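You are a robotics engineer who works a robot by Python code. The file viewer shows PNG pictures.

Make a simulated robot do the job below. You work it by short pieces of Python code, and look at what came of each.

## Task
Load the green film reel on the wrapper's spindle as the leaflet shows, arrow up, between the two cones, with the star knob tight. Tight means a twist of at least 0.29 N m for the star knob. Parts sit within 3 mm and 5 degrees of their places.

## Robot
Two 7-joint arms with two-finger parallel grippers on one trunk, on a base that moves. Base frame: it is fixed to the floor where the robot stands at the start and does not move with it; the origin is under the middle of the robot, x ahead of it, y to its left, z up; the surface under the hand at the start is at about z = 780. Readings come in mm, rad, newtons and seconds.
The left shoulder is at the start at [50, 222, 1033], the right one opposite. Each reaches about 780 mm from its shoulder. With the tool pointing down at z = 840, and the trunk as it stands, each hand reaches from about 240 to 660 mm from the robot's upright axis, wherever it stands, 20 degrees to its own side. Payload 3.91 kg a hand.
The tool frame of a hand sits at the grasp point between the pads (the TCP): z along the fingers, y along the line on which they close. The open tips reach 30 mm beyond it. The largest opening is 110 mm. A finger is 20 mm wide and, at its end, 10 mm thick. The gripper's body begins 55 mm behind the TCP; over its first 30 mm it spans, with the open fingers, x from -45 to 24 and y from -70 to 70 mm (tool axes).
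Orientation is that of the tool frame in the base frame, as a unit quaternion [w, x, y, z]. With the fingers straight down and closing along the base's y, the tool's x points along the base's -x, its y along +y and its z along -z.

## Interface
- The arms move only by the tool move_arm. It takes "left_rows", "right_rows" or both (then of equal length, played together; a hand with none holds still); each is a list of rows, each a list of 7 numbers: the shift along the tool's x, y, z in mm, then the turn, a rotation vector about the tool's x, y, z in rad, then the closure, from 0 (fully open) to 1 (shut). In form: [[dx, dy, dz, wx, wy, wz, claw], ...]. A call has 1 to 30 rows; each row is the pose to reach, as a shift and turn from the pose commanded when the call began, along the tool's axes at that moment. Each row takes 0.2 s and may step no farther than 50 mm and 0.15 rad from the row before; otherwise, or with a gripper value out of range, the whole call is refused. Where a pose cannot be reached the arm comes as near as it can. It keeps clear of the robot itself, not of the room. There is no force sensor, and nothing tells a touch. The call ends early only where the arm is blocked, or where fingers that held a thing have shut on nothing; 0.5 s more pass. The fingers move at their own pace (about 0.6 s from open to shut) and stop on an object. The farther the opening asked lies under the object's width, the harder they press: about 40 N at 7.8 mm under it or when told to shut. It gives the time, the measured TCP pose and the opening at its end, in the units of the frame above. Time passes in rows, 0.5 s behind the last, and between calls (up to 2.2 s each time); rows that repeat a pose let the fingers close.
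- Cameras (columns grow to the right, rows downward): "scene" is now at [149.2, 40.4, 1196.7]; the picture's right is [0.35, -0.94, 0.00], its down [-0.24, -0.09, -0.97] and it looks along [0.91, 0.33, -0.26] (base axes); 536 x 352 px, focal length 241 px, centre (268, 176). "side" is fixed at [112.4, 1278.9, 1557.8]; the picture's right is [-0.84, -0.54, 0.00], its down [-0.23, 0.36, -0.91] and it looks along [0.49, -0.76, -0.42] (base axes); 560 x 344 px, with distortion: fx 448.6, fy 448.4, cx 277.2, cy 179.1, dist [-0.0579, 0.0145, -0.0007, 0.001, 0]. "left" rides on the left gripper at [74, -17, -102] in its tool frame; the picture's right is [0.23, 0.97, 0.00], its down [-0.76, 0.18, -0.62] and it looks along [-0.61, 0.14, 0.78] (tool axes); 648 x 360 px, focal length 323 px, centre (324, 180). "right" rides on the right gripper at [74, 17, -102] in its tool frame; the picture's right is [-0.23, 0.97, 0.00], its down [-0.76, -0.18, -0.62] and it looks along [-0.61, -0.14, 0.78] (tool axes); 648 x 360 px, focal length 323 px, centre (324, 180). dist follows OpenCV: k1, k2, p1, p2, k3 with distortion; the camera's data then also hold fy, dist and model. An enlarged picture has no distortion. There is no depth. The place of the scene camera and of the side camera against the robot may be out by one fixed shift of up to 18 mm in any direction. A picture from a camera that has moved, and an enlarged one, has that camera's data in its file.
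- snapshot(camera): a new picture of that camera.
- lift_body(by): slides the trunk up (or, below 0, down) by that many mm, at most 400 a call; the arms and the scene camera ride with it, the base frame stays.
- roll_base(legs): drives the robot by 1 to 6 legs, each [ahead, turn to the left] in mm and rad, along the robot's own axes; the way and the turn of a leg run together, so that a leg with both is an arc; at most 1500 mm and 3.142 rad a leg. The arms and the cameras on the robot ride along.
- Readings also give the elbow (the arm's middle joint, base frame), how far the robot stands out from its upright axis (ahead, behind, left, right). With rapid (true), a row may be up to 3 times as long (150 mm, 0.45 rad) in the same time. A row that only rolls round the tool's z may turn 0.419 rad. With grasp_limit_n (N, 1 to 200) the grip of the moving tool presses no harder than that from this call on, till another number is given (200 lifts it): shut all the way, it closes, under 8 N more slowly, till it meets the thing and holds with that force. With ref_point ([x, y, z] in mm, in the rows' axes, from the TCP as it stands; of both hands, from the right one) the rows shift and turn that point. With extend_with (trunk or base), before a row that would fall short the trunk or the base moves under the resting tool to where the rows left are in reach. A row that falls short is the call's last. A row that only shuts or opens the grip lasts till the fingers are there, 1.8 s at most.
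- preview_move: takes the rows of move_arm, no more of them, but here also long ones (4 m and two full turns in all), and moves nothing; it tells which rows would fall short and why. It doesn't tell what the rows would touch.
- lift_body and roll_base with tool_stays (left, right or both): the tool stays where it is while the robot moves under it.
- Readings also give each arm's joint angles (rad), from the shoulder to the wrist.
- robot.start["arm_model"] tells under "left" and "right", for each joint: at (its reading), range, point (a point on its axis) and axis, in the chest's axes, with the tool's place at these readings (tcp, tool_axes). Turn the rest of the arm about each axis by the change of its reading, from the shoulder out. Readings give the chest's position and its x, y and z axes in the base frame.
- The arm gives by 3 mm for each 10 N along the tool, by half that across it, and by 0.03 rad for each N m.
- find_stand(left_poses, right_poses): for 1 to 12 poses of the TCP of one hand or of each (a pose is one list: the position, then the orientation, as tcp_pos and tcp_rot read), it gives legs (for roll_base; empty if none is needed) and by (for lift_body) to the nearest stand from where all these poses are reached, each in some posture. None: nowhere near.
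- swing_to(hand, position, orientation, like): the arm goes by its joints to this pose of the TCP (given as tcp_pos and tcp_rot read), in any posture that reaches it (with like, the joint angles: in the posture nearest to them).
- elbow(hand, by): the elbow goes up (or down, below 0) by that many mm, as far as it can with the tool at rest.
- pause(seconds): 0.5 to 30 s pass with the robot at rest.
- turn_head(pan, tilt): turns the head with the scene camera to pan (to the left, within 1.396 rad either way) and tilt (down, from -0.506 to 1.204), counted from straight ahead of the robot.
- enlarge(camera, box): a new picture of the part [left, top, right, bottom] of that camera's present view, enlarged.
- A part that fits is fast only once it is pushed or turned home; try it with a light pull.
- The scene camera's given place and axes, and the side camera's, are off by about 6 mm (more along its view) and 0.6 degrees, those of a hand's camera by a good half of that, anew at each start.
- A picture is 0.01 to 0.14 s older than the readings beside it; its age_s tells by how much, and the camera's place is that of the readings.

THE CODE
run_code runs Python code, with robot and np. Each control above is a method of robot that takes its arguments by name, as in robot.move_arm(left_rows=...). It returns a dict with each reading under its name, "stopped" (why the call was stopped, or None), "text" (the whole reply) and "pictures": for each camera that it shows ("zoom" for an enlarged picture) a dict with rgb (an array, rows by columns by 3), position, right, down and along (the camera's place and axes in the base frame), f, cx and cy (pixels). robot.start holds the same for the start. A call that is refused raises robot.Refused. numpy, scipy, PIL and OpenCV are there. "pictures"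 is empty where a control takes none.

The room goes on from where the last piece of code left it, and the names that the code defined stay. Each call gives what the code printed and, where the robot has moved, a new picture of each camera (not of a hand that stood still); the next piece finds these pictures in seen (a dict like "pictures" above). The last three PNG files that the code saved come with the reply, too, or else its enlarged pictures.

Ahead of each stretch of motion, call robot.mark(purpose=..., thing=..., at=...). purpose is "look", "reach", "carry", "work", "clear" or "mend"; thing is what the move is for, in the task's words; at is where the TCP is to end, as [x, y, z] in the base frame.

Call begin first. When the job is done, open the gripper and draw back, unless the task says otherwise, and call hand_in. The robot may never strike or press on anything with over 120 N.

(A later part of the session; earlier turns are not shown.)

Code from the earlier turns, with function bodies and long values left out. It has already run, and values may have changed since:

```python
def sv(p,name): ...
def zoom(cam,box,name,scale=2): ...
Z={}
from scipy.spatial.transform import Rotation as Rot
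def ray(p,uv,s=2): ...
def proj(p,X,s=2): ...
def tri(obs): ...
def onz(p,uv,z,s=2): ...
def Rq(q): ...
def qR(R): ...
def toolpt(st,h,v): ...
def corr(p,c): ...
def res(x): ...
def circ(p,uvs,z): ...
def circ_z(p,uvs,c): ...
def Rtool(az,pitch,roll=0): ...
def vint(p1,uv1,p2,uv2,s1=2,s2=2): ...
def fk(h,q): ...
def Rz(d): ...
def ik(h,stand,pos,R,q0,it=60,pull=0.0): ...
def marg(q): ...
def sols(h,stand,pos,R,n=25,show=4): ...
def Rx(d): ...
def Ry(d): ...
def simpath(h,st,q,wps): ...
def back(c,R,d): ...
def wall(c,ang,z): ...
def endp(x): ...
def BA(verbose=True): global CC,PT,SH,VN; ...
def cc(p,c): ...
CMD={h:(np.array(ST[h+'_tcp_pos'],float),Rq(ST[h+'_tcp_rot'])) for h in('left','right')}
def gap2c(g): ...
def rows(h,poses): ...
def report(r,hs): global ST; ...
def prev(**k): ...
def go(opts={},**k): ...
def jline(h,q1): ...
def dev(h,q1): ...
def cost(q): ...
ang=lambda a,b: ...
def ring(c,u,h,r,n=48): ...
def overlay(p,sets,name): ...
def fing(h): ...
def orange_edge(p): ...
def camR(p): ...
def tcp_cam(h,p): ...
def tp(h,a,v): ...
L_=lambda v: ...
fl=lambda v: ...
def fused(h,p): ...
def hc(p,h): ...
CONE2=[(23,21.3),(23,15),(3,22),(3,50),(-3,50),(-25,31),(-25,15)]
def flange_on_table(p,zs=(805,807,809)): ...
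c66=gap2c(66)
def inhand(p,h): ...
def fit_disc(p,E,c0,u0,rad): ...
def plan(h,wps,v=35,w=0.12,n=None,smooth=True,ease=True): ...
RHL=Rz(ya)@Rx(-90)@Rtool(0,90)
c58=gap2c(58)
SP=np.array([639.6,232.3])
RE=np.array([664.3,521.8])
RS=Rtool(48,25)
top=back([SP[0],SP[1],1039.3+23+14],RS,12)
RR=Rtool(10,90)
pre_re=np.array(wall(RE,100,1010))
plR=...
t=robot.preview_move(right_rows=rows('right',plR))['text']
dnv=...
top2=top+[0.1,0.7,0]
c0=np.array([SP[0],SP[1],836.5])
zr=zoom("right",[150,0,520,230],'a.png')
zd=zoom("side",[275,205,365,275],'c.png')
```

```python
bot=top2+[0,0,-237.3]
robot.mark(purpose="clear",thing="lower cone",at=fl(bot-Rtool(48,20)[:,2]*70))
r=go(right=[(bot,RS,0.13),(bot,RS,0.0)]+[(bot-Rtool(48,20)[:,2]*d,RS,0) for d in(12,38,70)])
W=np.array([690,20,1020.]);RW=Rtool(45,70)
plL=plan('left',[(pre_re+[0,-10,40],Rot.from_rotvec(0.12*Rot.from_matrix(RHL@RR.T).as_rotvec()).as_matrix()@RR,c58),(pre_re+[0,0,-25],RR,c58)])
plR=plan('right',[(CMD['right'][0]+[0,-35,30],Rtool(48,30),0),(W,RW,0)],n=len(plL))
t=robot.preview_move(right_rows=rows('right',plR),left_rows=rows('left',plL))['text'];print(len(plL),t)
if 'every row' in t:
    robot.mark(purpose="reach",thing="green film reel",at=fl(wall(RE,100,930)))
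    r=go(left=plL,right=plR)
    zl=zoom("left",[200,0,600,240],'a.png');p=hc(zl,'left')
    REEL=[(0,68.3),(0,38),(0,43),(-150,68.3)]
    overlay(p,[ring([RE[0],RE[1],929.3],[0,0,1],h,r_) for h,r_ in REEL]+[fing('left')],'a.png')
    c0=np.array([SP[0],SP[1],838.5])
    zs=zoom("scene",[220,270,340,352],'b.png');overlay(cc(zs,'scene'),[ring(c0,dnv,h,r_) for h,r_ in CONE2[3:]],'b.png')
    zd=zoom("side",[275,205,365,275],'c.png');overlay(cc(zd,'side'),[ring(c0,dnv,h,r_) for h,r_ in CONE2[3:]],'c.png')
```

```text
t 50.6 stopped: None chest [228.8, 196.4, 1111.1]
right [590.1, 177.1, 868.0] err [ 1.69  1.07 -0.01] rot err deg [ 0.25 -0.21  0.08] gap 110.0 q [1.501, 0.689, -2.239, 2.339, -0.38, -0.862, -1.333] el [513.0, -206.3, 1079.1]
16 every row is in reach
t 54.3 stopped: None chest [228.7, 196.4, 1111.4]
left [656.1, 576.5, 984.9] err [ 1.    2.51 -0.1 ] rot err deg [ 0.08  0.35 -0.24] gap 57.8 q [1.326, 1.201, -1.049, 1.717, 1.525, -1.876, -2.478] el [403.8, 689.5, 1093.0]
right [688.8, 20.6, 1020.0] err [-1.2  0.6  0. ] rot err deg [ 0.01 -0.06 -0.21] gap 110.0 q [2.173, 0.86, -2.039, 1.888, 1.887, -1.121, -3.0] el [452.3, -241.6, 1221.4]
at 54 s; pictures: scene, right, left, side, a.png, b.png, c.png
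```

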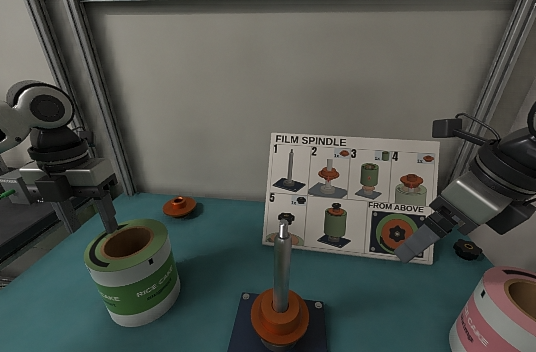

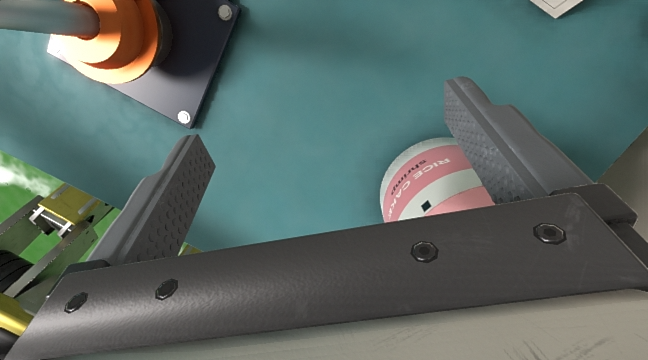

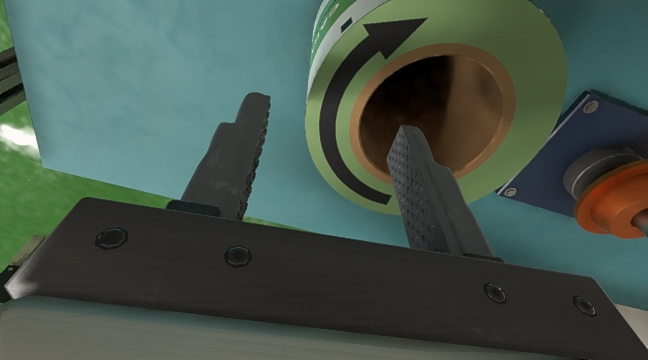

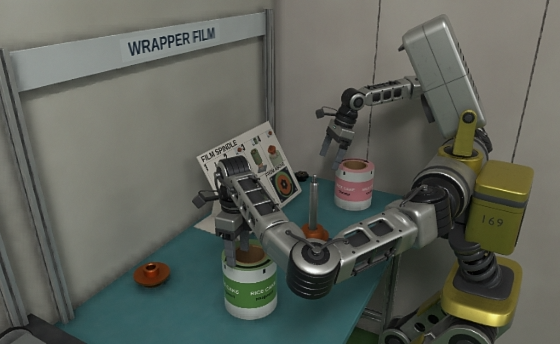

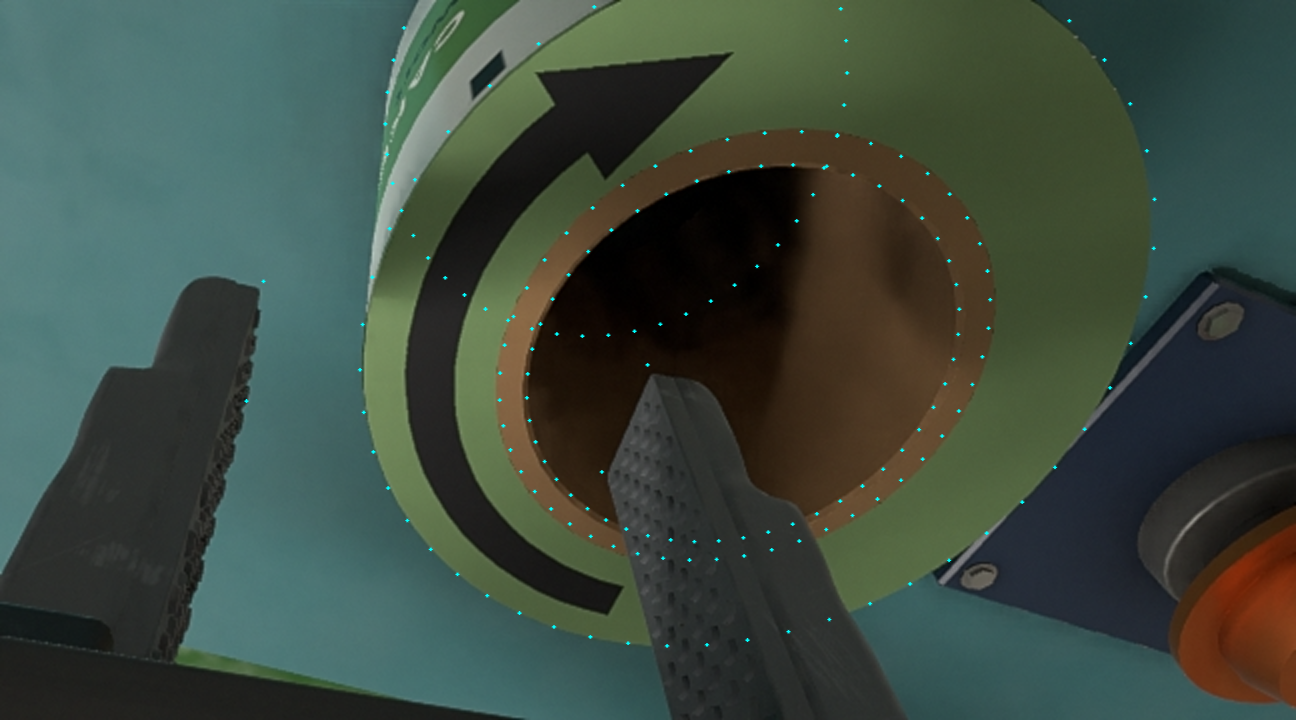

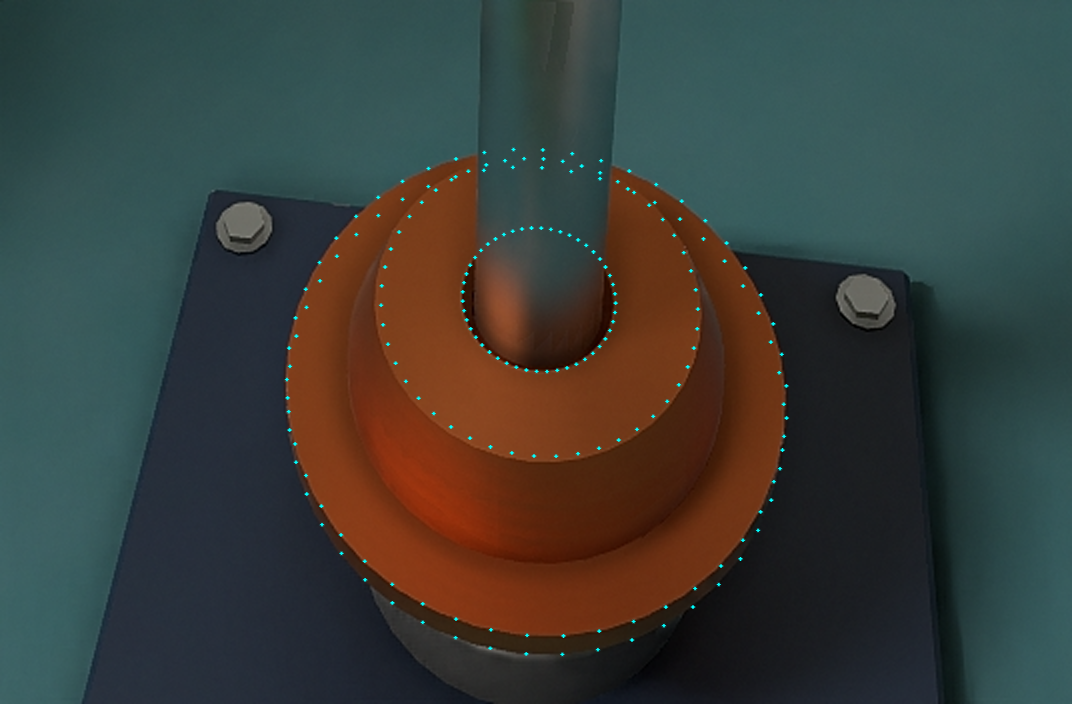

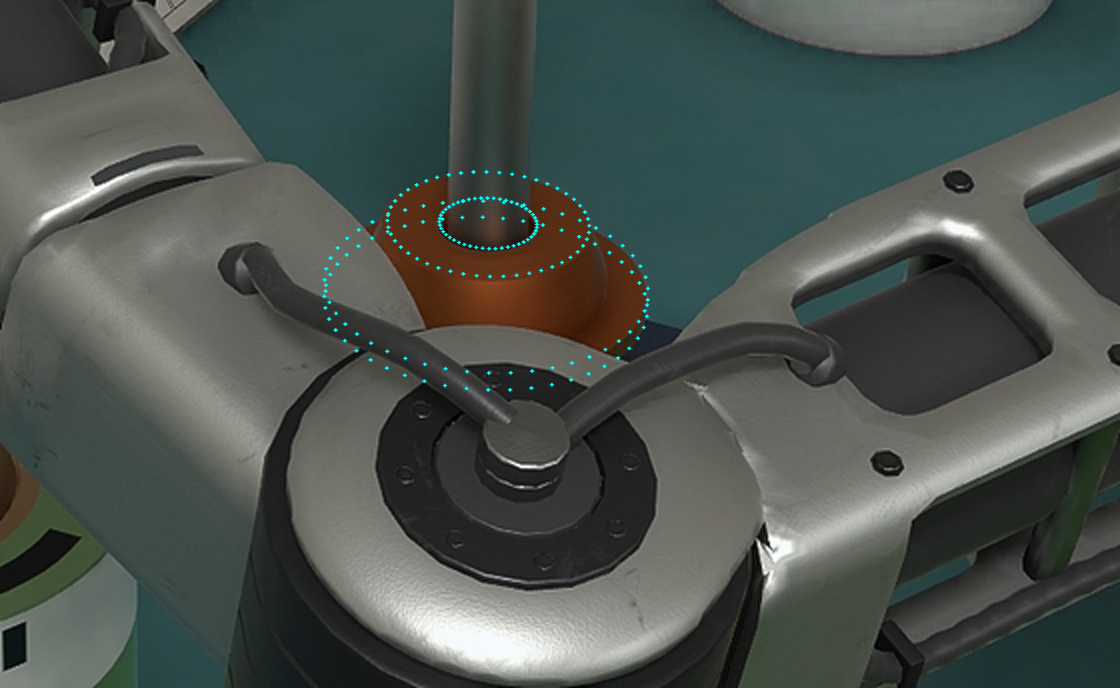

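```python
p3=cc(Z['s3_left'],'left')
print('collar',circ_z(p3,[(383,360),(440,285),(445,429),(398,308),(400,408),(478,297),(488,408)],SP),'boss',circ_z(p3,[(312,365),(420,226),(420,494),(345,262),(345,462),(500,452),(500,258)],SP))
gR=np.array(wall(RE,100,927.3))-0.7*np.array([np.cos(np.radians(100)),np.sin(np.radians(100)),0])-[0.3,0.8,0]
for a2 in(166,140,100):
    R2=Rtool(a2-90,90)
    pl=plan('left',[(gR,RR,1),(gR+[0,-20,200],Rtool(10+(a2-100)*.3,90),1),(gR+[-15,-150,285],Rtool(10+(a2-100)*.6,90),1),(wall(SP,a2,1208),R2,1),(wall(SP,a2,989),R2,1)],n=28)
    print(a2);prev(left=pl)
```

```text
collar (array([816.43,  18.93]), np.float64(1.24)) boss (array([806.27,  35.62]), np.float64(1.8))
166
every row is in reach
140
every row is in reach
100
every row is in reach
at 54 s; pictures: scene, side
```

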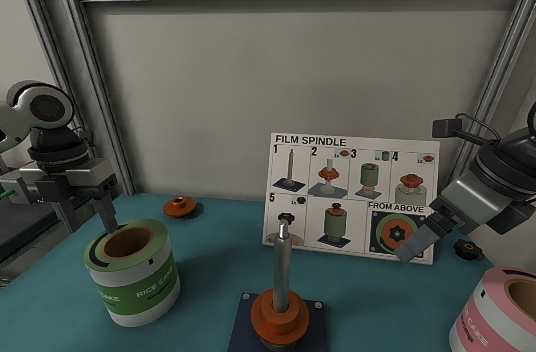

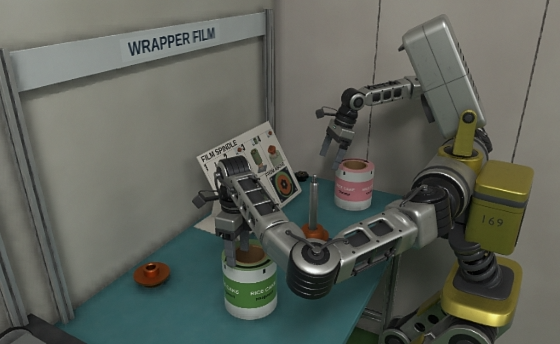

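```python
r=go(left=[(gR+[0,0,d],RR,c58) for d in(48,28,10,0)]+[(gR,RR,1.0)])
z1=zoom("left",[200,0,648,250],'a.png')
robot.mark(purpose="carry",thing="green film reel, arrow up, onto the spindle",at=fl(wall(SP,166,989)))
r=go(left=[(gR+[0,0,d],RR,1) for d in(3,9,18)])
z2=zoom("left",[200,0,648,250],'b.png');print(tcp_cam('left',z2)[0]-CMD['left'][0])
zs=zoom("scene",[50,180,210,335],'c.png');overlay(cc(zs,'scene'),[ring([RE[0],RE[1],929.3+18],[0,0,1],h,r_) for h,r_ in REEL],'c.png')
```

```text
t 56.1 stopped: None chest [228.8, 196.5, 1111.4]
left [655.1, 574.6, 928.6] err [0.18 2.09 1.3 ] rot err deg [ 0.11  0.01 -0.02] gap 30.2 q [1.199, 1.223, -1.087, 1.751, 1.471, -1.724, -2.473] el [397.7, 690.9, 1077.2]
t 57.4 stopped: None chest [230.4, 196.7, 1111.6]
left [655.4, 572.4, 945.0] err [ 0.48 -0.11 -0.3 ] rot err deg [ 0.69  0.06 -0.36] gap 30.2 q [1.232, 1.216, -1.07, 1.756, 1.477, -1.777, -2.47] el [398.4, 692.2, 1079.4]
[1.22 1.15 0.7 ]
at 57 s; pictures: scene, left, side, a.png, b.png, c.png
```

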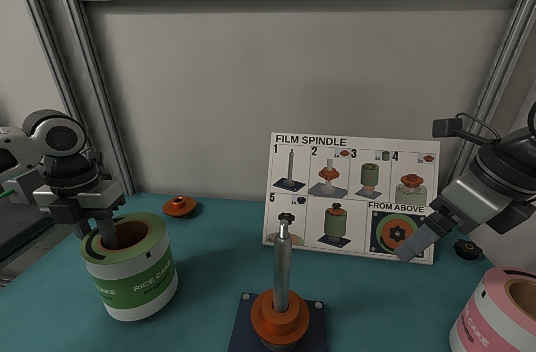

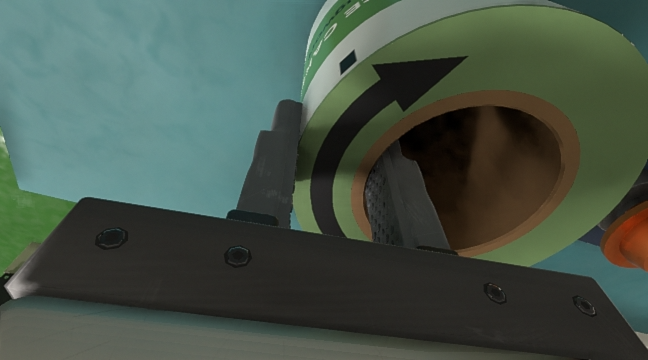

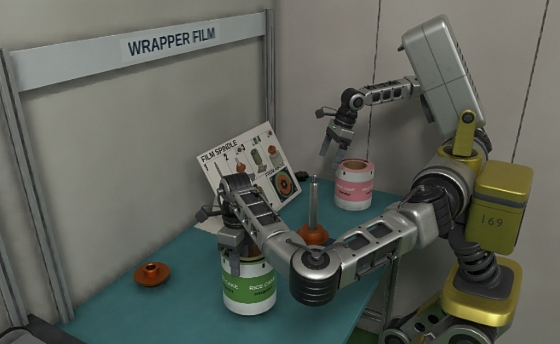

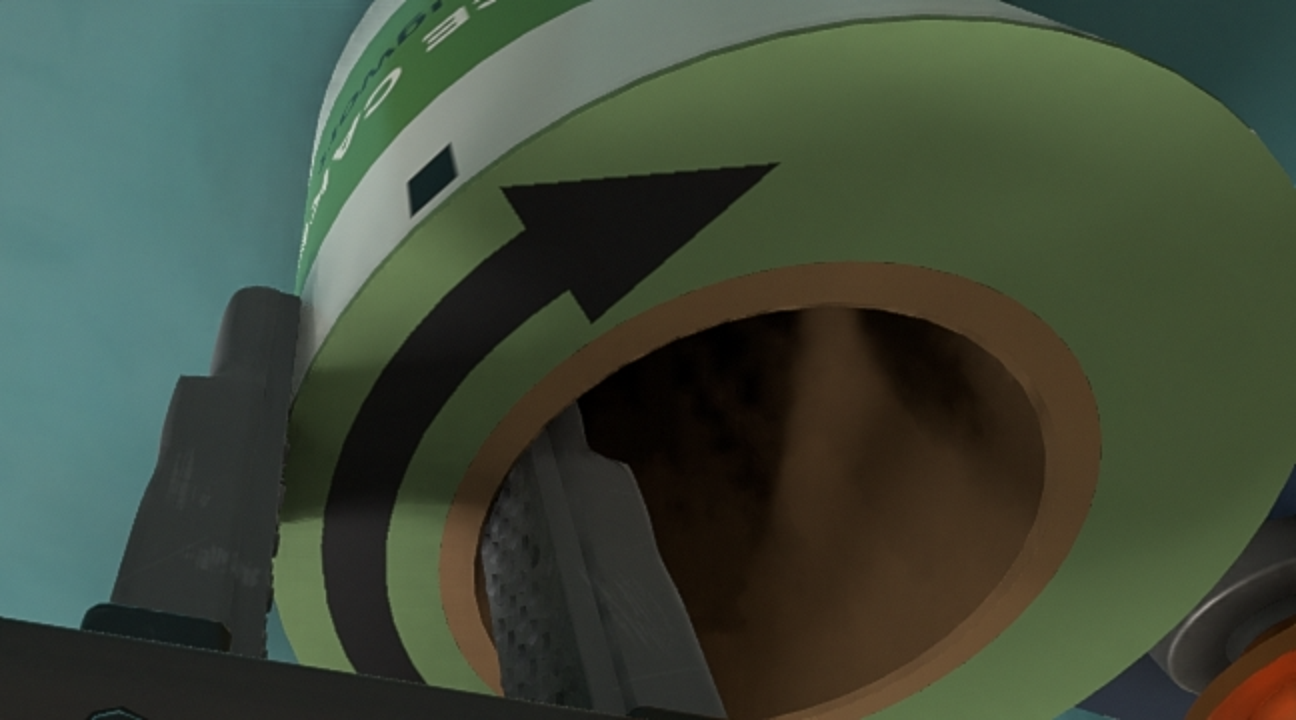

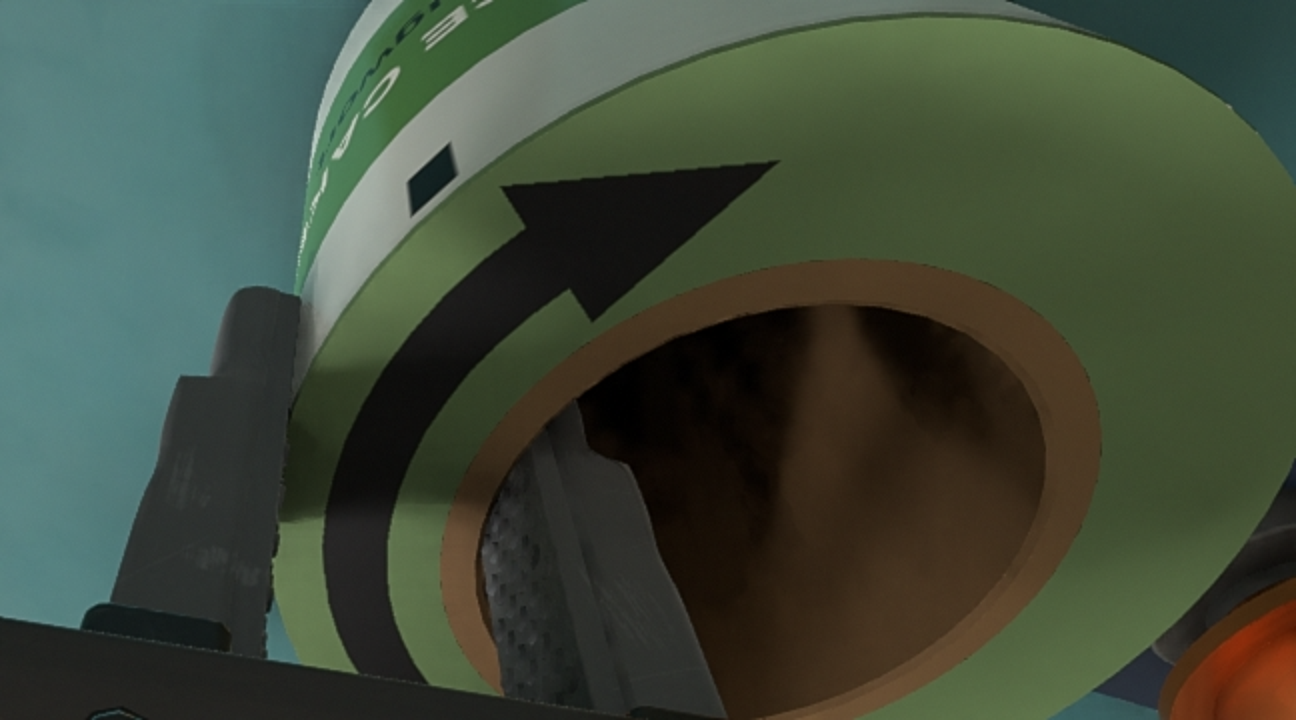

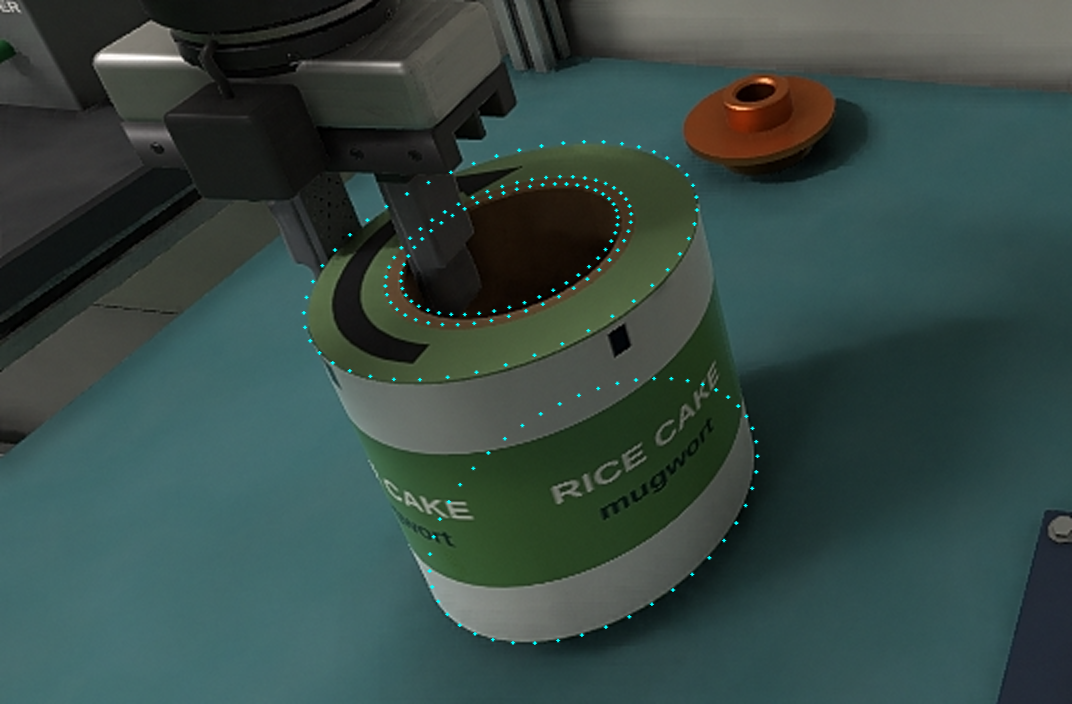

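```python
re_in=np.array([0,52.3,-1.5])  # reel's top centre in the tool
print(RR.T@(np.r_[RE,929.3]-gR))
def reelpose(c,az,comp=1.0):
    R=Rtool(az,90)@Rx(-0.75*comp);return (np.array(c,float)-R@re_in,R,1)
pl=plan('left',[reelpose([662,505,1020],18,.3),reelpose([655,420,1150],40,.7),reelpose([649,345,1208],57),reelpose([642,265,1214],72),reelpose([SP[0],SP[1],1205],76)],v=26,w=0.08)
t=robot.preview_move(left_rows=rows('left',pl+[reelpose([SP[0],SP[1],z_],76) for z_ in(1150,1100,1050,991)]))['text'];print(len(pl),t)
if 'every row' in t:
    r=go(left=pl)
    z2=zoom("left",[200,0,648,250],'a.png');overlay(hc(z2,'left'),[ring([SP[0],SP[1],1205],[0,0,1],h,r_) for h,r_ in REEL[:3]],'a.png')
    zs=zoom("scene",[170,40,420,280],'b.png');overlay(cc(zs,'scene'),[ring([SP[0],SP[1],1205],[0,0,1],h,r_) for h,r_ in REEL],'b.png')
    zd=zoom("side",[250,80,390,210],'c.png');overlay(cc(zd,'side'),[ring([SP[0],SP[1],1205],[0,0,1],h,r_) for h,r_ in REEL],'c.png')
```

```text
[ 0.43 51.56 -2.  ]
20 every row is in reach
t 62.0 stopped: None chest [229.7, 195.4, 1110.3]
left [589.2, 246.9, 1201.6] err [ 0.32  1.95 -1.22] rot err deg [-0.5   0.48 -0.13] gap 30.0 q [2.435, 0.36, -1.733, 1.534, 2.37, -1.744, -0.628] el [471.9, 503.1, 1322.1]
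at 62 s; pictures: scene, left, side, a.png, b.png, c.png
```

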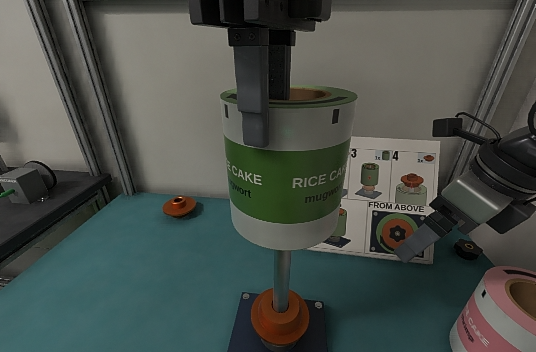

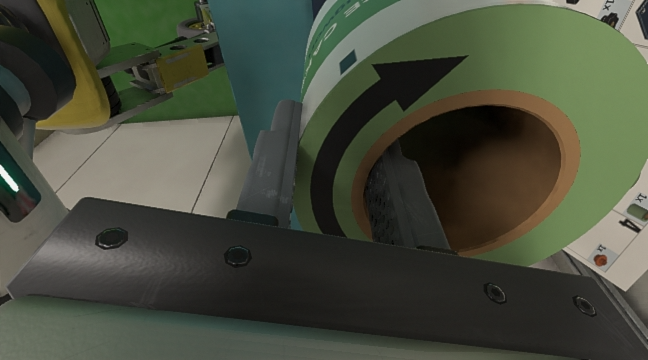

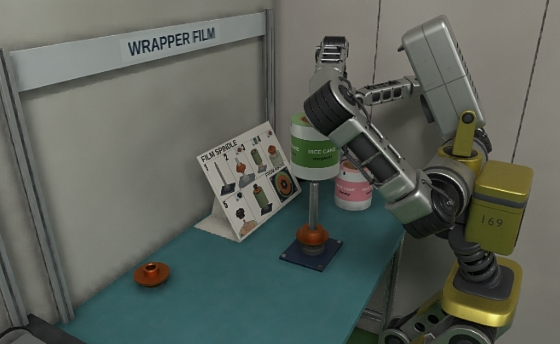

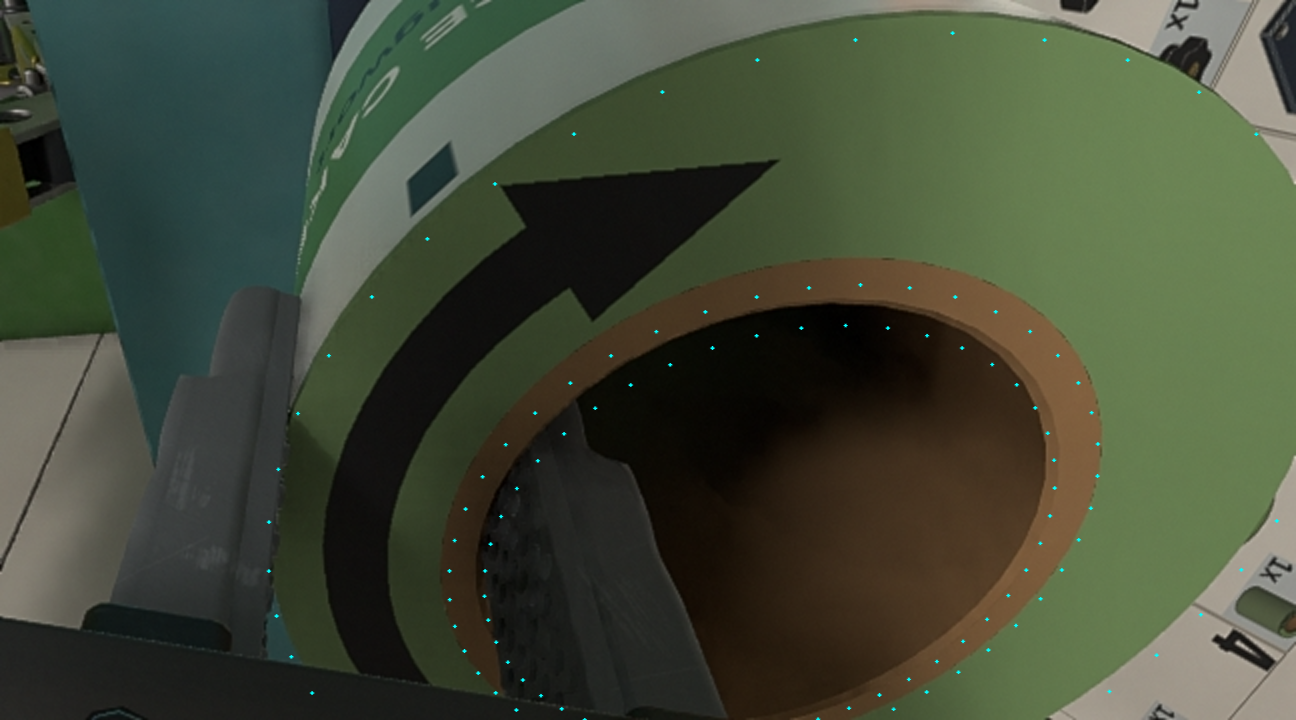

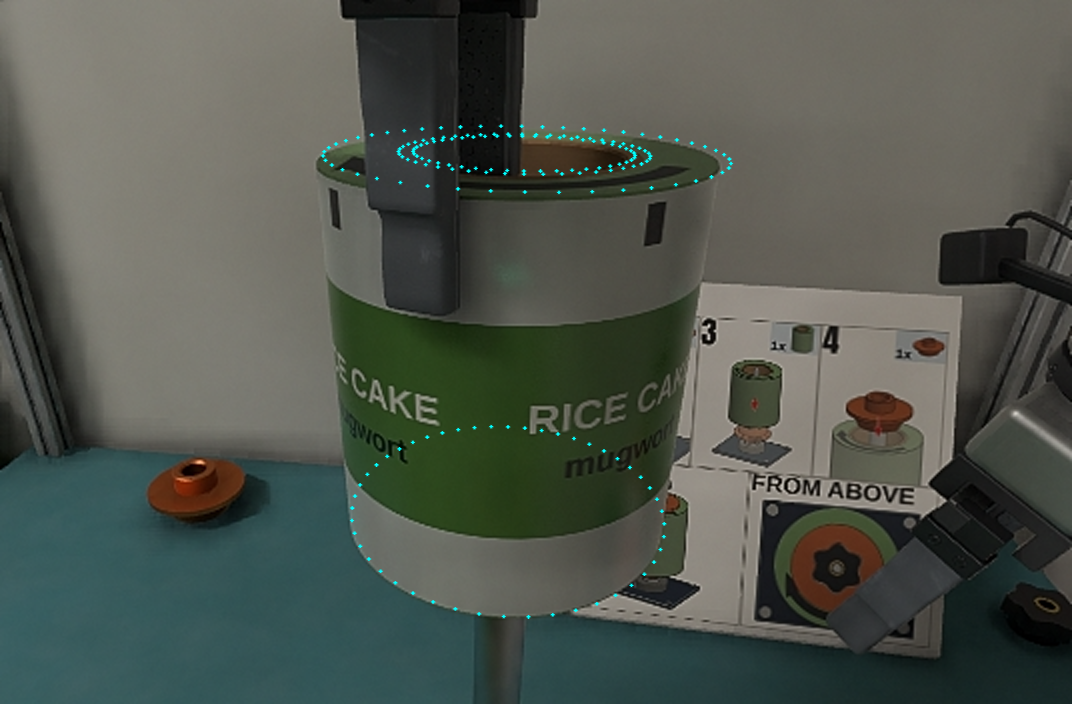

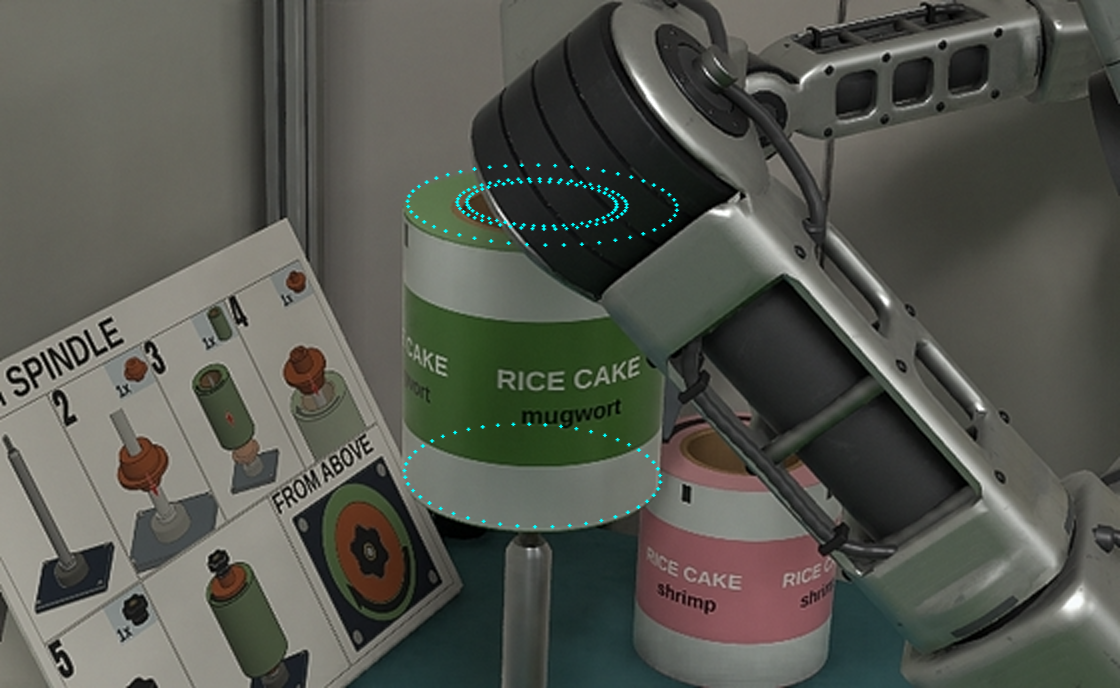

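```python
def rp(z,k):
    R=Rx(0.4*k)@Rtool(76,90)@Rx(-0.75-0.3*k);return (np.array([SP[0]-0.2*k,SP[1]-2.1*k,z])-R@re_in,R,1)
zs_=[1196,1178,1154,1128,1102,1076,1052,1032,1018,1008,1001,996,992.5]
r=go(left=[rp(z_,min(1,(i+1)/5)) for i,z_ in enumerate(zs_)])
z2=zoom("left",[200,0,648,250],'a.png');print(tcp_cam('left',z2)[0]-CMD['left'][0])
zs=zoom("scene",[190,150,390,352],'b.png');overlay(cc(zs,'scene'),[ring([SP[0],SP[1],991.5],[0,0,1],h,r_) for h,r_ in REEL],'b.png')
zd=zoom("side",[250,150,390,275],'c.png');overlay(cc(zd,'side'),[ring([SP[0],SP[1],991.5],[0,0,1],h,r_) for h,r_ in REEL],'c.png')
```

```text
t 64.9 stopped: None chest [230.2, 196.1, 1110.6]
left [586.5, 244.3, 989.9] err [-2.19  1.44 -0.23] rot err deg [ 0.1   0.34 -0.05] gap 30.0 q [2.164, 0.387, -1.965, 1.969, 2.026, -1.251, -0.414] el [517.2, 511.6, 1264.6]
[-1.18  1.58  0.53]
at 65 s; pictures: scene, left, side, a.png, b.png, c.png
```

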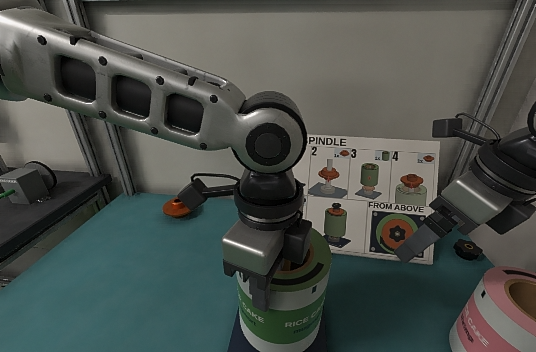

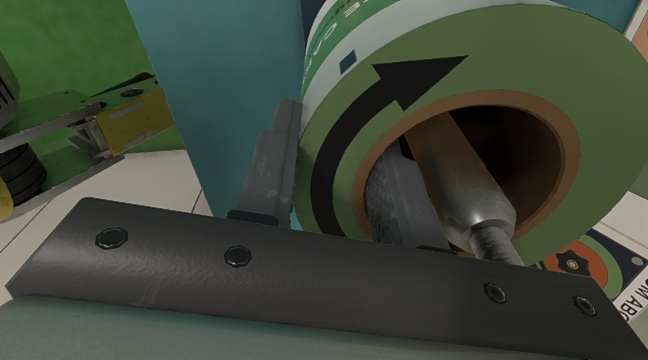

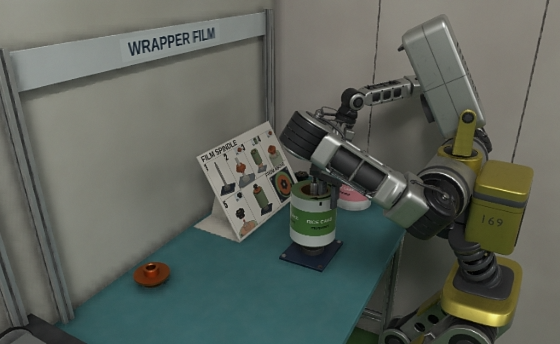

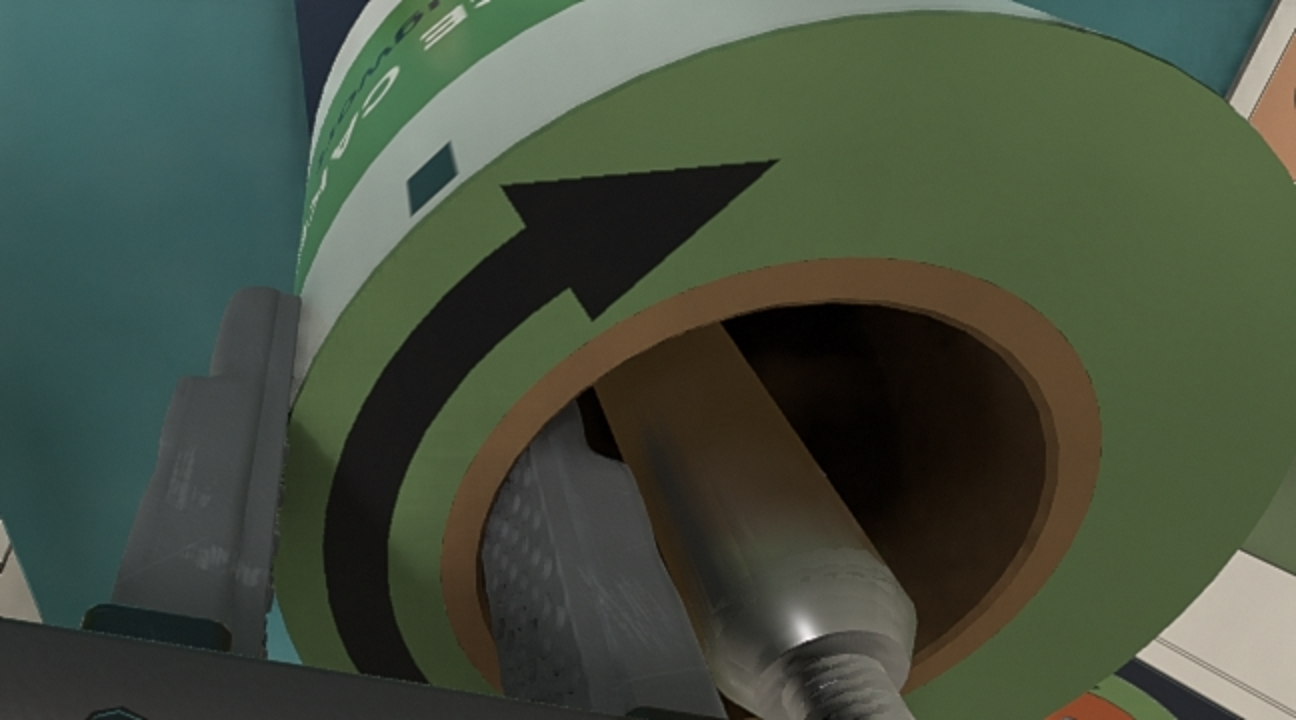

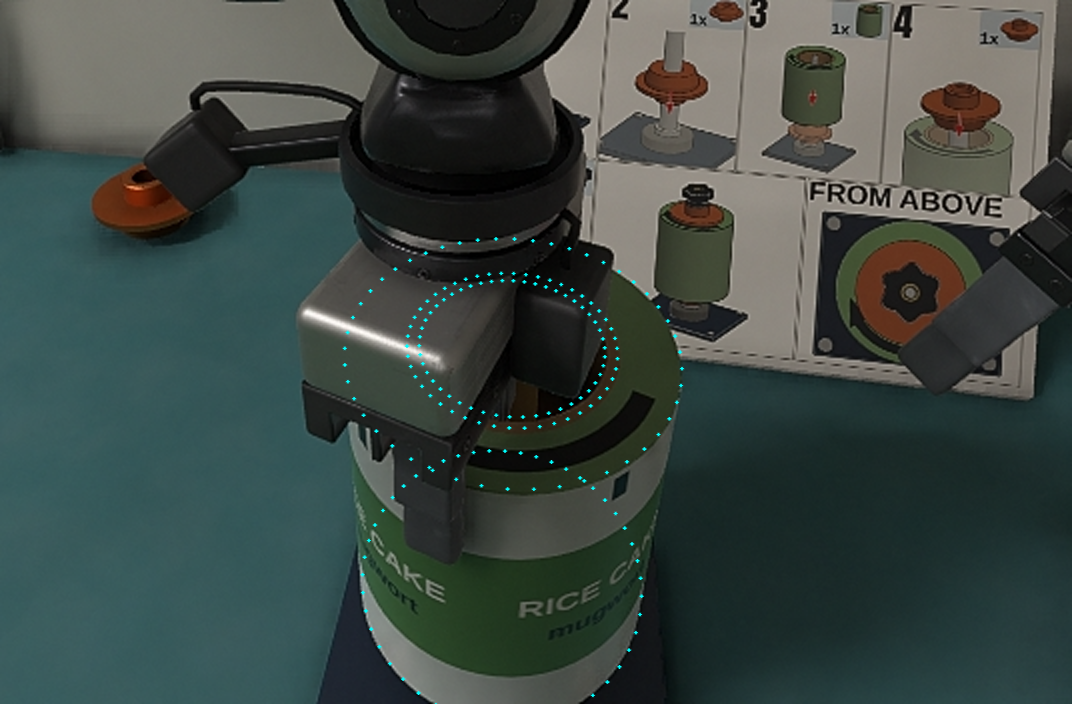

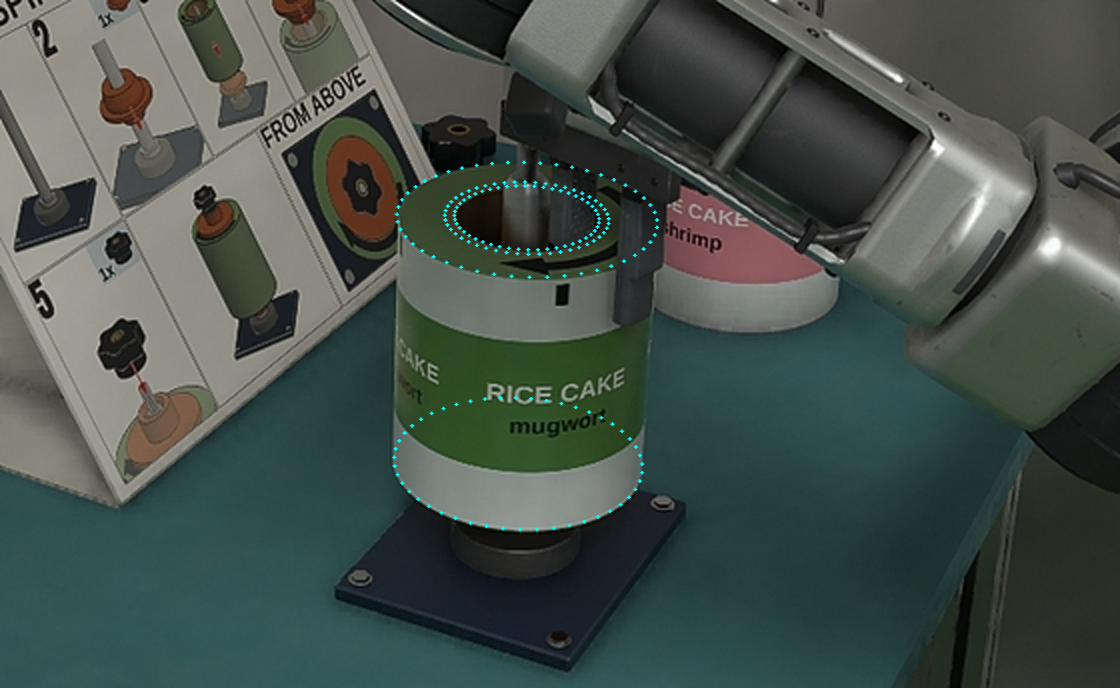

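```python
p=cc(Z['rb_side'],'side')
for uv in[(915,622),(975,603),(1030,582),(1075,566)]:
    o,d=ray(p,uv);print('thigh top (trunk 1033)',[(o+d*(y-o[1])/d[1]).round().tolist() for y in(70,130,-100)])
p=cc(seen['side'],'side')
for nm,uv,ys in[('head top',(403,42),(230,290)),('head bot',(440,140),(230,290)),('hip',(440,300),(196,280)),('thigh',(400,322),(96,296)),('thigh',(435,305),(96,296))]:
    o,d=ray(p,uv,1);print(nm,[(o+d*(y-o[1])/d[1]).round().tolist() for y in ys])
st2=[325,199,1040,3]
RB=Rtool(15,77);RB2=Rtool(-15,77)
simpath('left',st2,[1.4,0.4,-1.5,1.0,1.4,-1.3,-2.6],[('preB',back([948,597,815],RB,90),RB),('B',back([948,597,815],RB,25),RB),('mid',[780,400,1080],RB),('Bput',back([640,232,1095],RB2,25),RB2),('Bdn',back([640,232,1005],RB2,25),RB2)])
simpath('right',st2,[1.4,0.4,-1.5,1.0,1.4,-1.3,0],[('pre',[921,-204,900],Rtool(180,90)),('k',[921,-204,822],Rtool(180,90)),('mid',[820,-120,1000],Rtool(180,90)),('sp',[640,232,1090],Rtool(300,90))])
z=zoom("side",[370,230,560,344],'a.png')
```

```text
thigh top (trunk 1033) [[159.0, 70.0, 624.0], [157.0, 130.0, 671.0], [166.0, -100.0, 491.0]]
thigh top (trunk 1033) [[93.0, 70.0, 689.0], [94.0, 130.0, 733.0], [90.0, -100.0, 565.0]]
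thigh top (trunk 1033) [[38.0, 70.0, 750.0], [42.0, 130.0, 790.0], [27.0, -100.0, 634.0]]
thigh top (trunk 1033) [[-4.0, 70.0, 794.0], [2.0, 130.0, 833.0], [-21.0, -100.0, 685.0]]
head top [[430.0, 230.0, 1417.0], [412.0, 290.0, 1425.0]]
head bot [[317.0, 230.0, 1204.0], [305.0, 290.0, 1224.0]]
hip [[257.0, 196.0, 735.0], [245.0, 280.0, 800.0]]
thigh [[378.0, 96.0, 520.0], [333.0, 296.0, 698.0]]
thigh [[282.0, 96.0, 634.0], [253.0, 296.0, 792.0]]
preB     [ 1.56  0.65 -1.32  0.86  1.32 -1.53 -2.74] m 0.26 e 0 el [ 603.  601. 1041.] wr [ 887.  581. 1088.]
B        [ 1.44  0.58 -1.28  0.73  1.26 -1.42 -2.81] m 0.19 e 0 el [ 613.  585. 1012.] wr [ 901.  584. 1024.]
mid      [ 2.02  0.65 -1.43  1.59  1.73 -1.88 -1.97] m 0.13 e 0 el [ 578.  599. 1150.] wr [ 739.  389. 1265.]
Bput     [ 2.17  0.34 -1.26  1.81  2.05 -1.81 -1.84] m 0.14 e 0 el [ 592.  516. 1207.] wr [ 593.  245. 1304.]
Bdn      [ 2.03  0.38 -1.37  2.04  1.9  -1.65 -1.74] m 0.21 e 0 el [ 610.  529. 1170.] wr [ 593.  245. 1214.]
pre      [ 1.55  0.69 -1.22  0.65  1.29 -1.76 -0.01] m 0.25 e 0 el [ 637. -182. 1041.] wr [ 921. -204. 1090.]
k        [ 1.37  0.69 -1.15  0.67  1.25 -1.63 -0.01] m 0.26 e 0 el [ 633. -183. 1001.] wr [ 921. -204. 1012.]
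mid      [ 1.8   0.96 -1.4   1.42  1.65 -1.94  0.55] m 0.07 e 0 el [ 581. -242. 1085.] wr [ 820. -120. 1190.]
sp       [ 2.1   0.19 -1.33  1.63  2.13 -1.84 -0.46] m 0.07 e 0 el [ 641.  -43. 1194.] wr [ 640.  232. 1280.]
at 65 s; pictures: a.png
```

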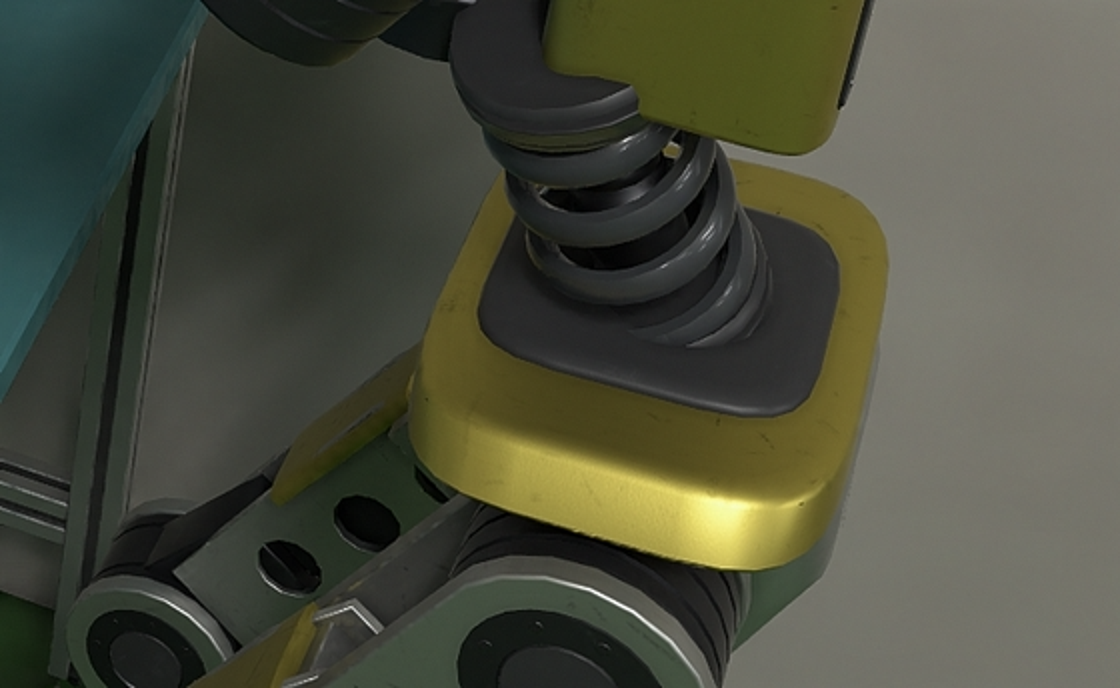

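```python
c39=gap2c(39.5)
p0,R0=CMD['left'];p1=p0+[-1.0,0.5,-1.0];R1=Rtool(76,90)
robot.mark(purpose="clear",thing="green film reel",at=fl(p1+[0,0,90]))
r=go(left=[(p1,R1,1),(p1,R1,c39)]+[(p1+[0,0,d],R1,c39) for d in(10,34,62,88)])
zs=zoom("scene",[190,150,390,352],'b.png');overlay(cc(zs,'scene'),[ring([SP[0],SP[1],991],[0,0,1],h,r_) for h,r_ in REEL],'b.png')
RB=Rtool(22,81)
pl=plan('left',[(p1+[20,70,95],Rtool(66,89),gap2c(48)),([812,560,965],Rtool(20,81),c66)],v=42)
t=robot.preview_move(left_rows=rows('left',pl))['text'];print(len(pl),t)
if 'every row' in t and not r['stopped']:
    robot.mark(purpose="reach",thing="upper cone",at=[944,596,839])
    r=go(left=pl)
```

```text
t 66.6 stopped: None chest [228.7, 195.7, 1111.1]
left [585.3, 244.6, 1077.0] err [-2.39  1.24 -0.13] rot err deg [ 0.05 -0.25 -0.06] gap 39.1 q [2.293, 0.408, -1.854, 1.852, 2.21, -1.443, -0.506] el [496.4, 518.4, 1290.3]
12 every row is in reach
t 69.5 stopped: None chest [228.7, 195.6, 1111.5]
left [810.8, 560.4, 967.3] err [-1.2  0.4  2.3] rot err deg [-0.19  0.   -0.03] gap 65.1 q [1.854, 0.768, -1.951, 1.086, 1.744, -1.381, -2.506] el [502.1, 610.5, 1165.6]
at 69 s; pictures: scene, left, side, b.png
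```

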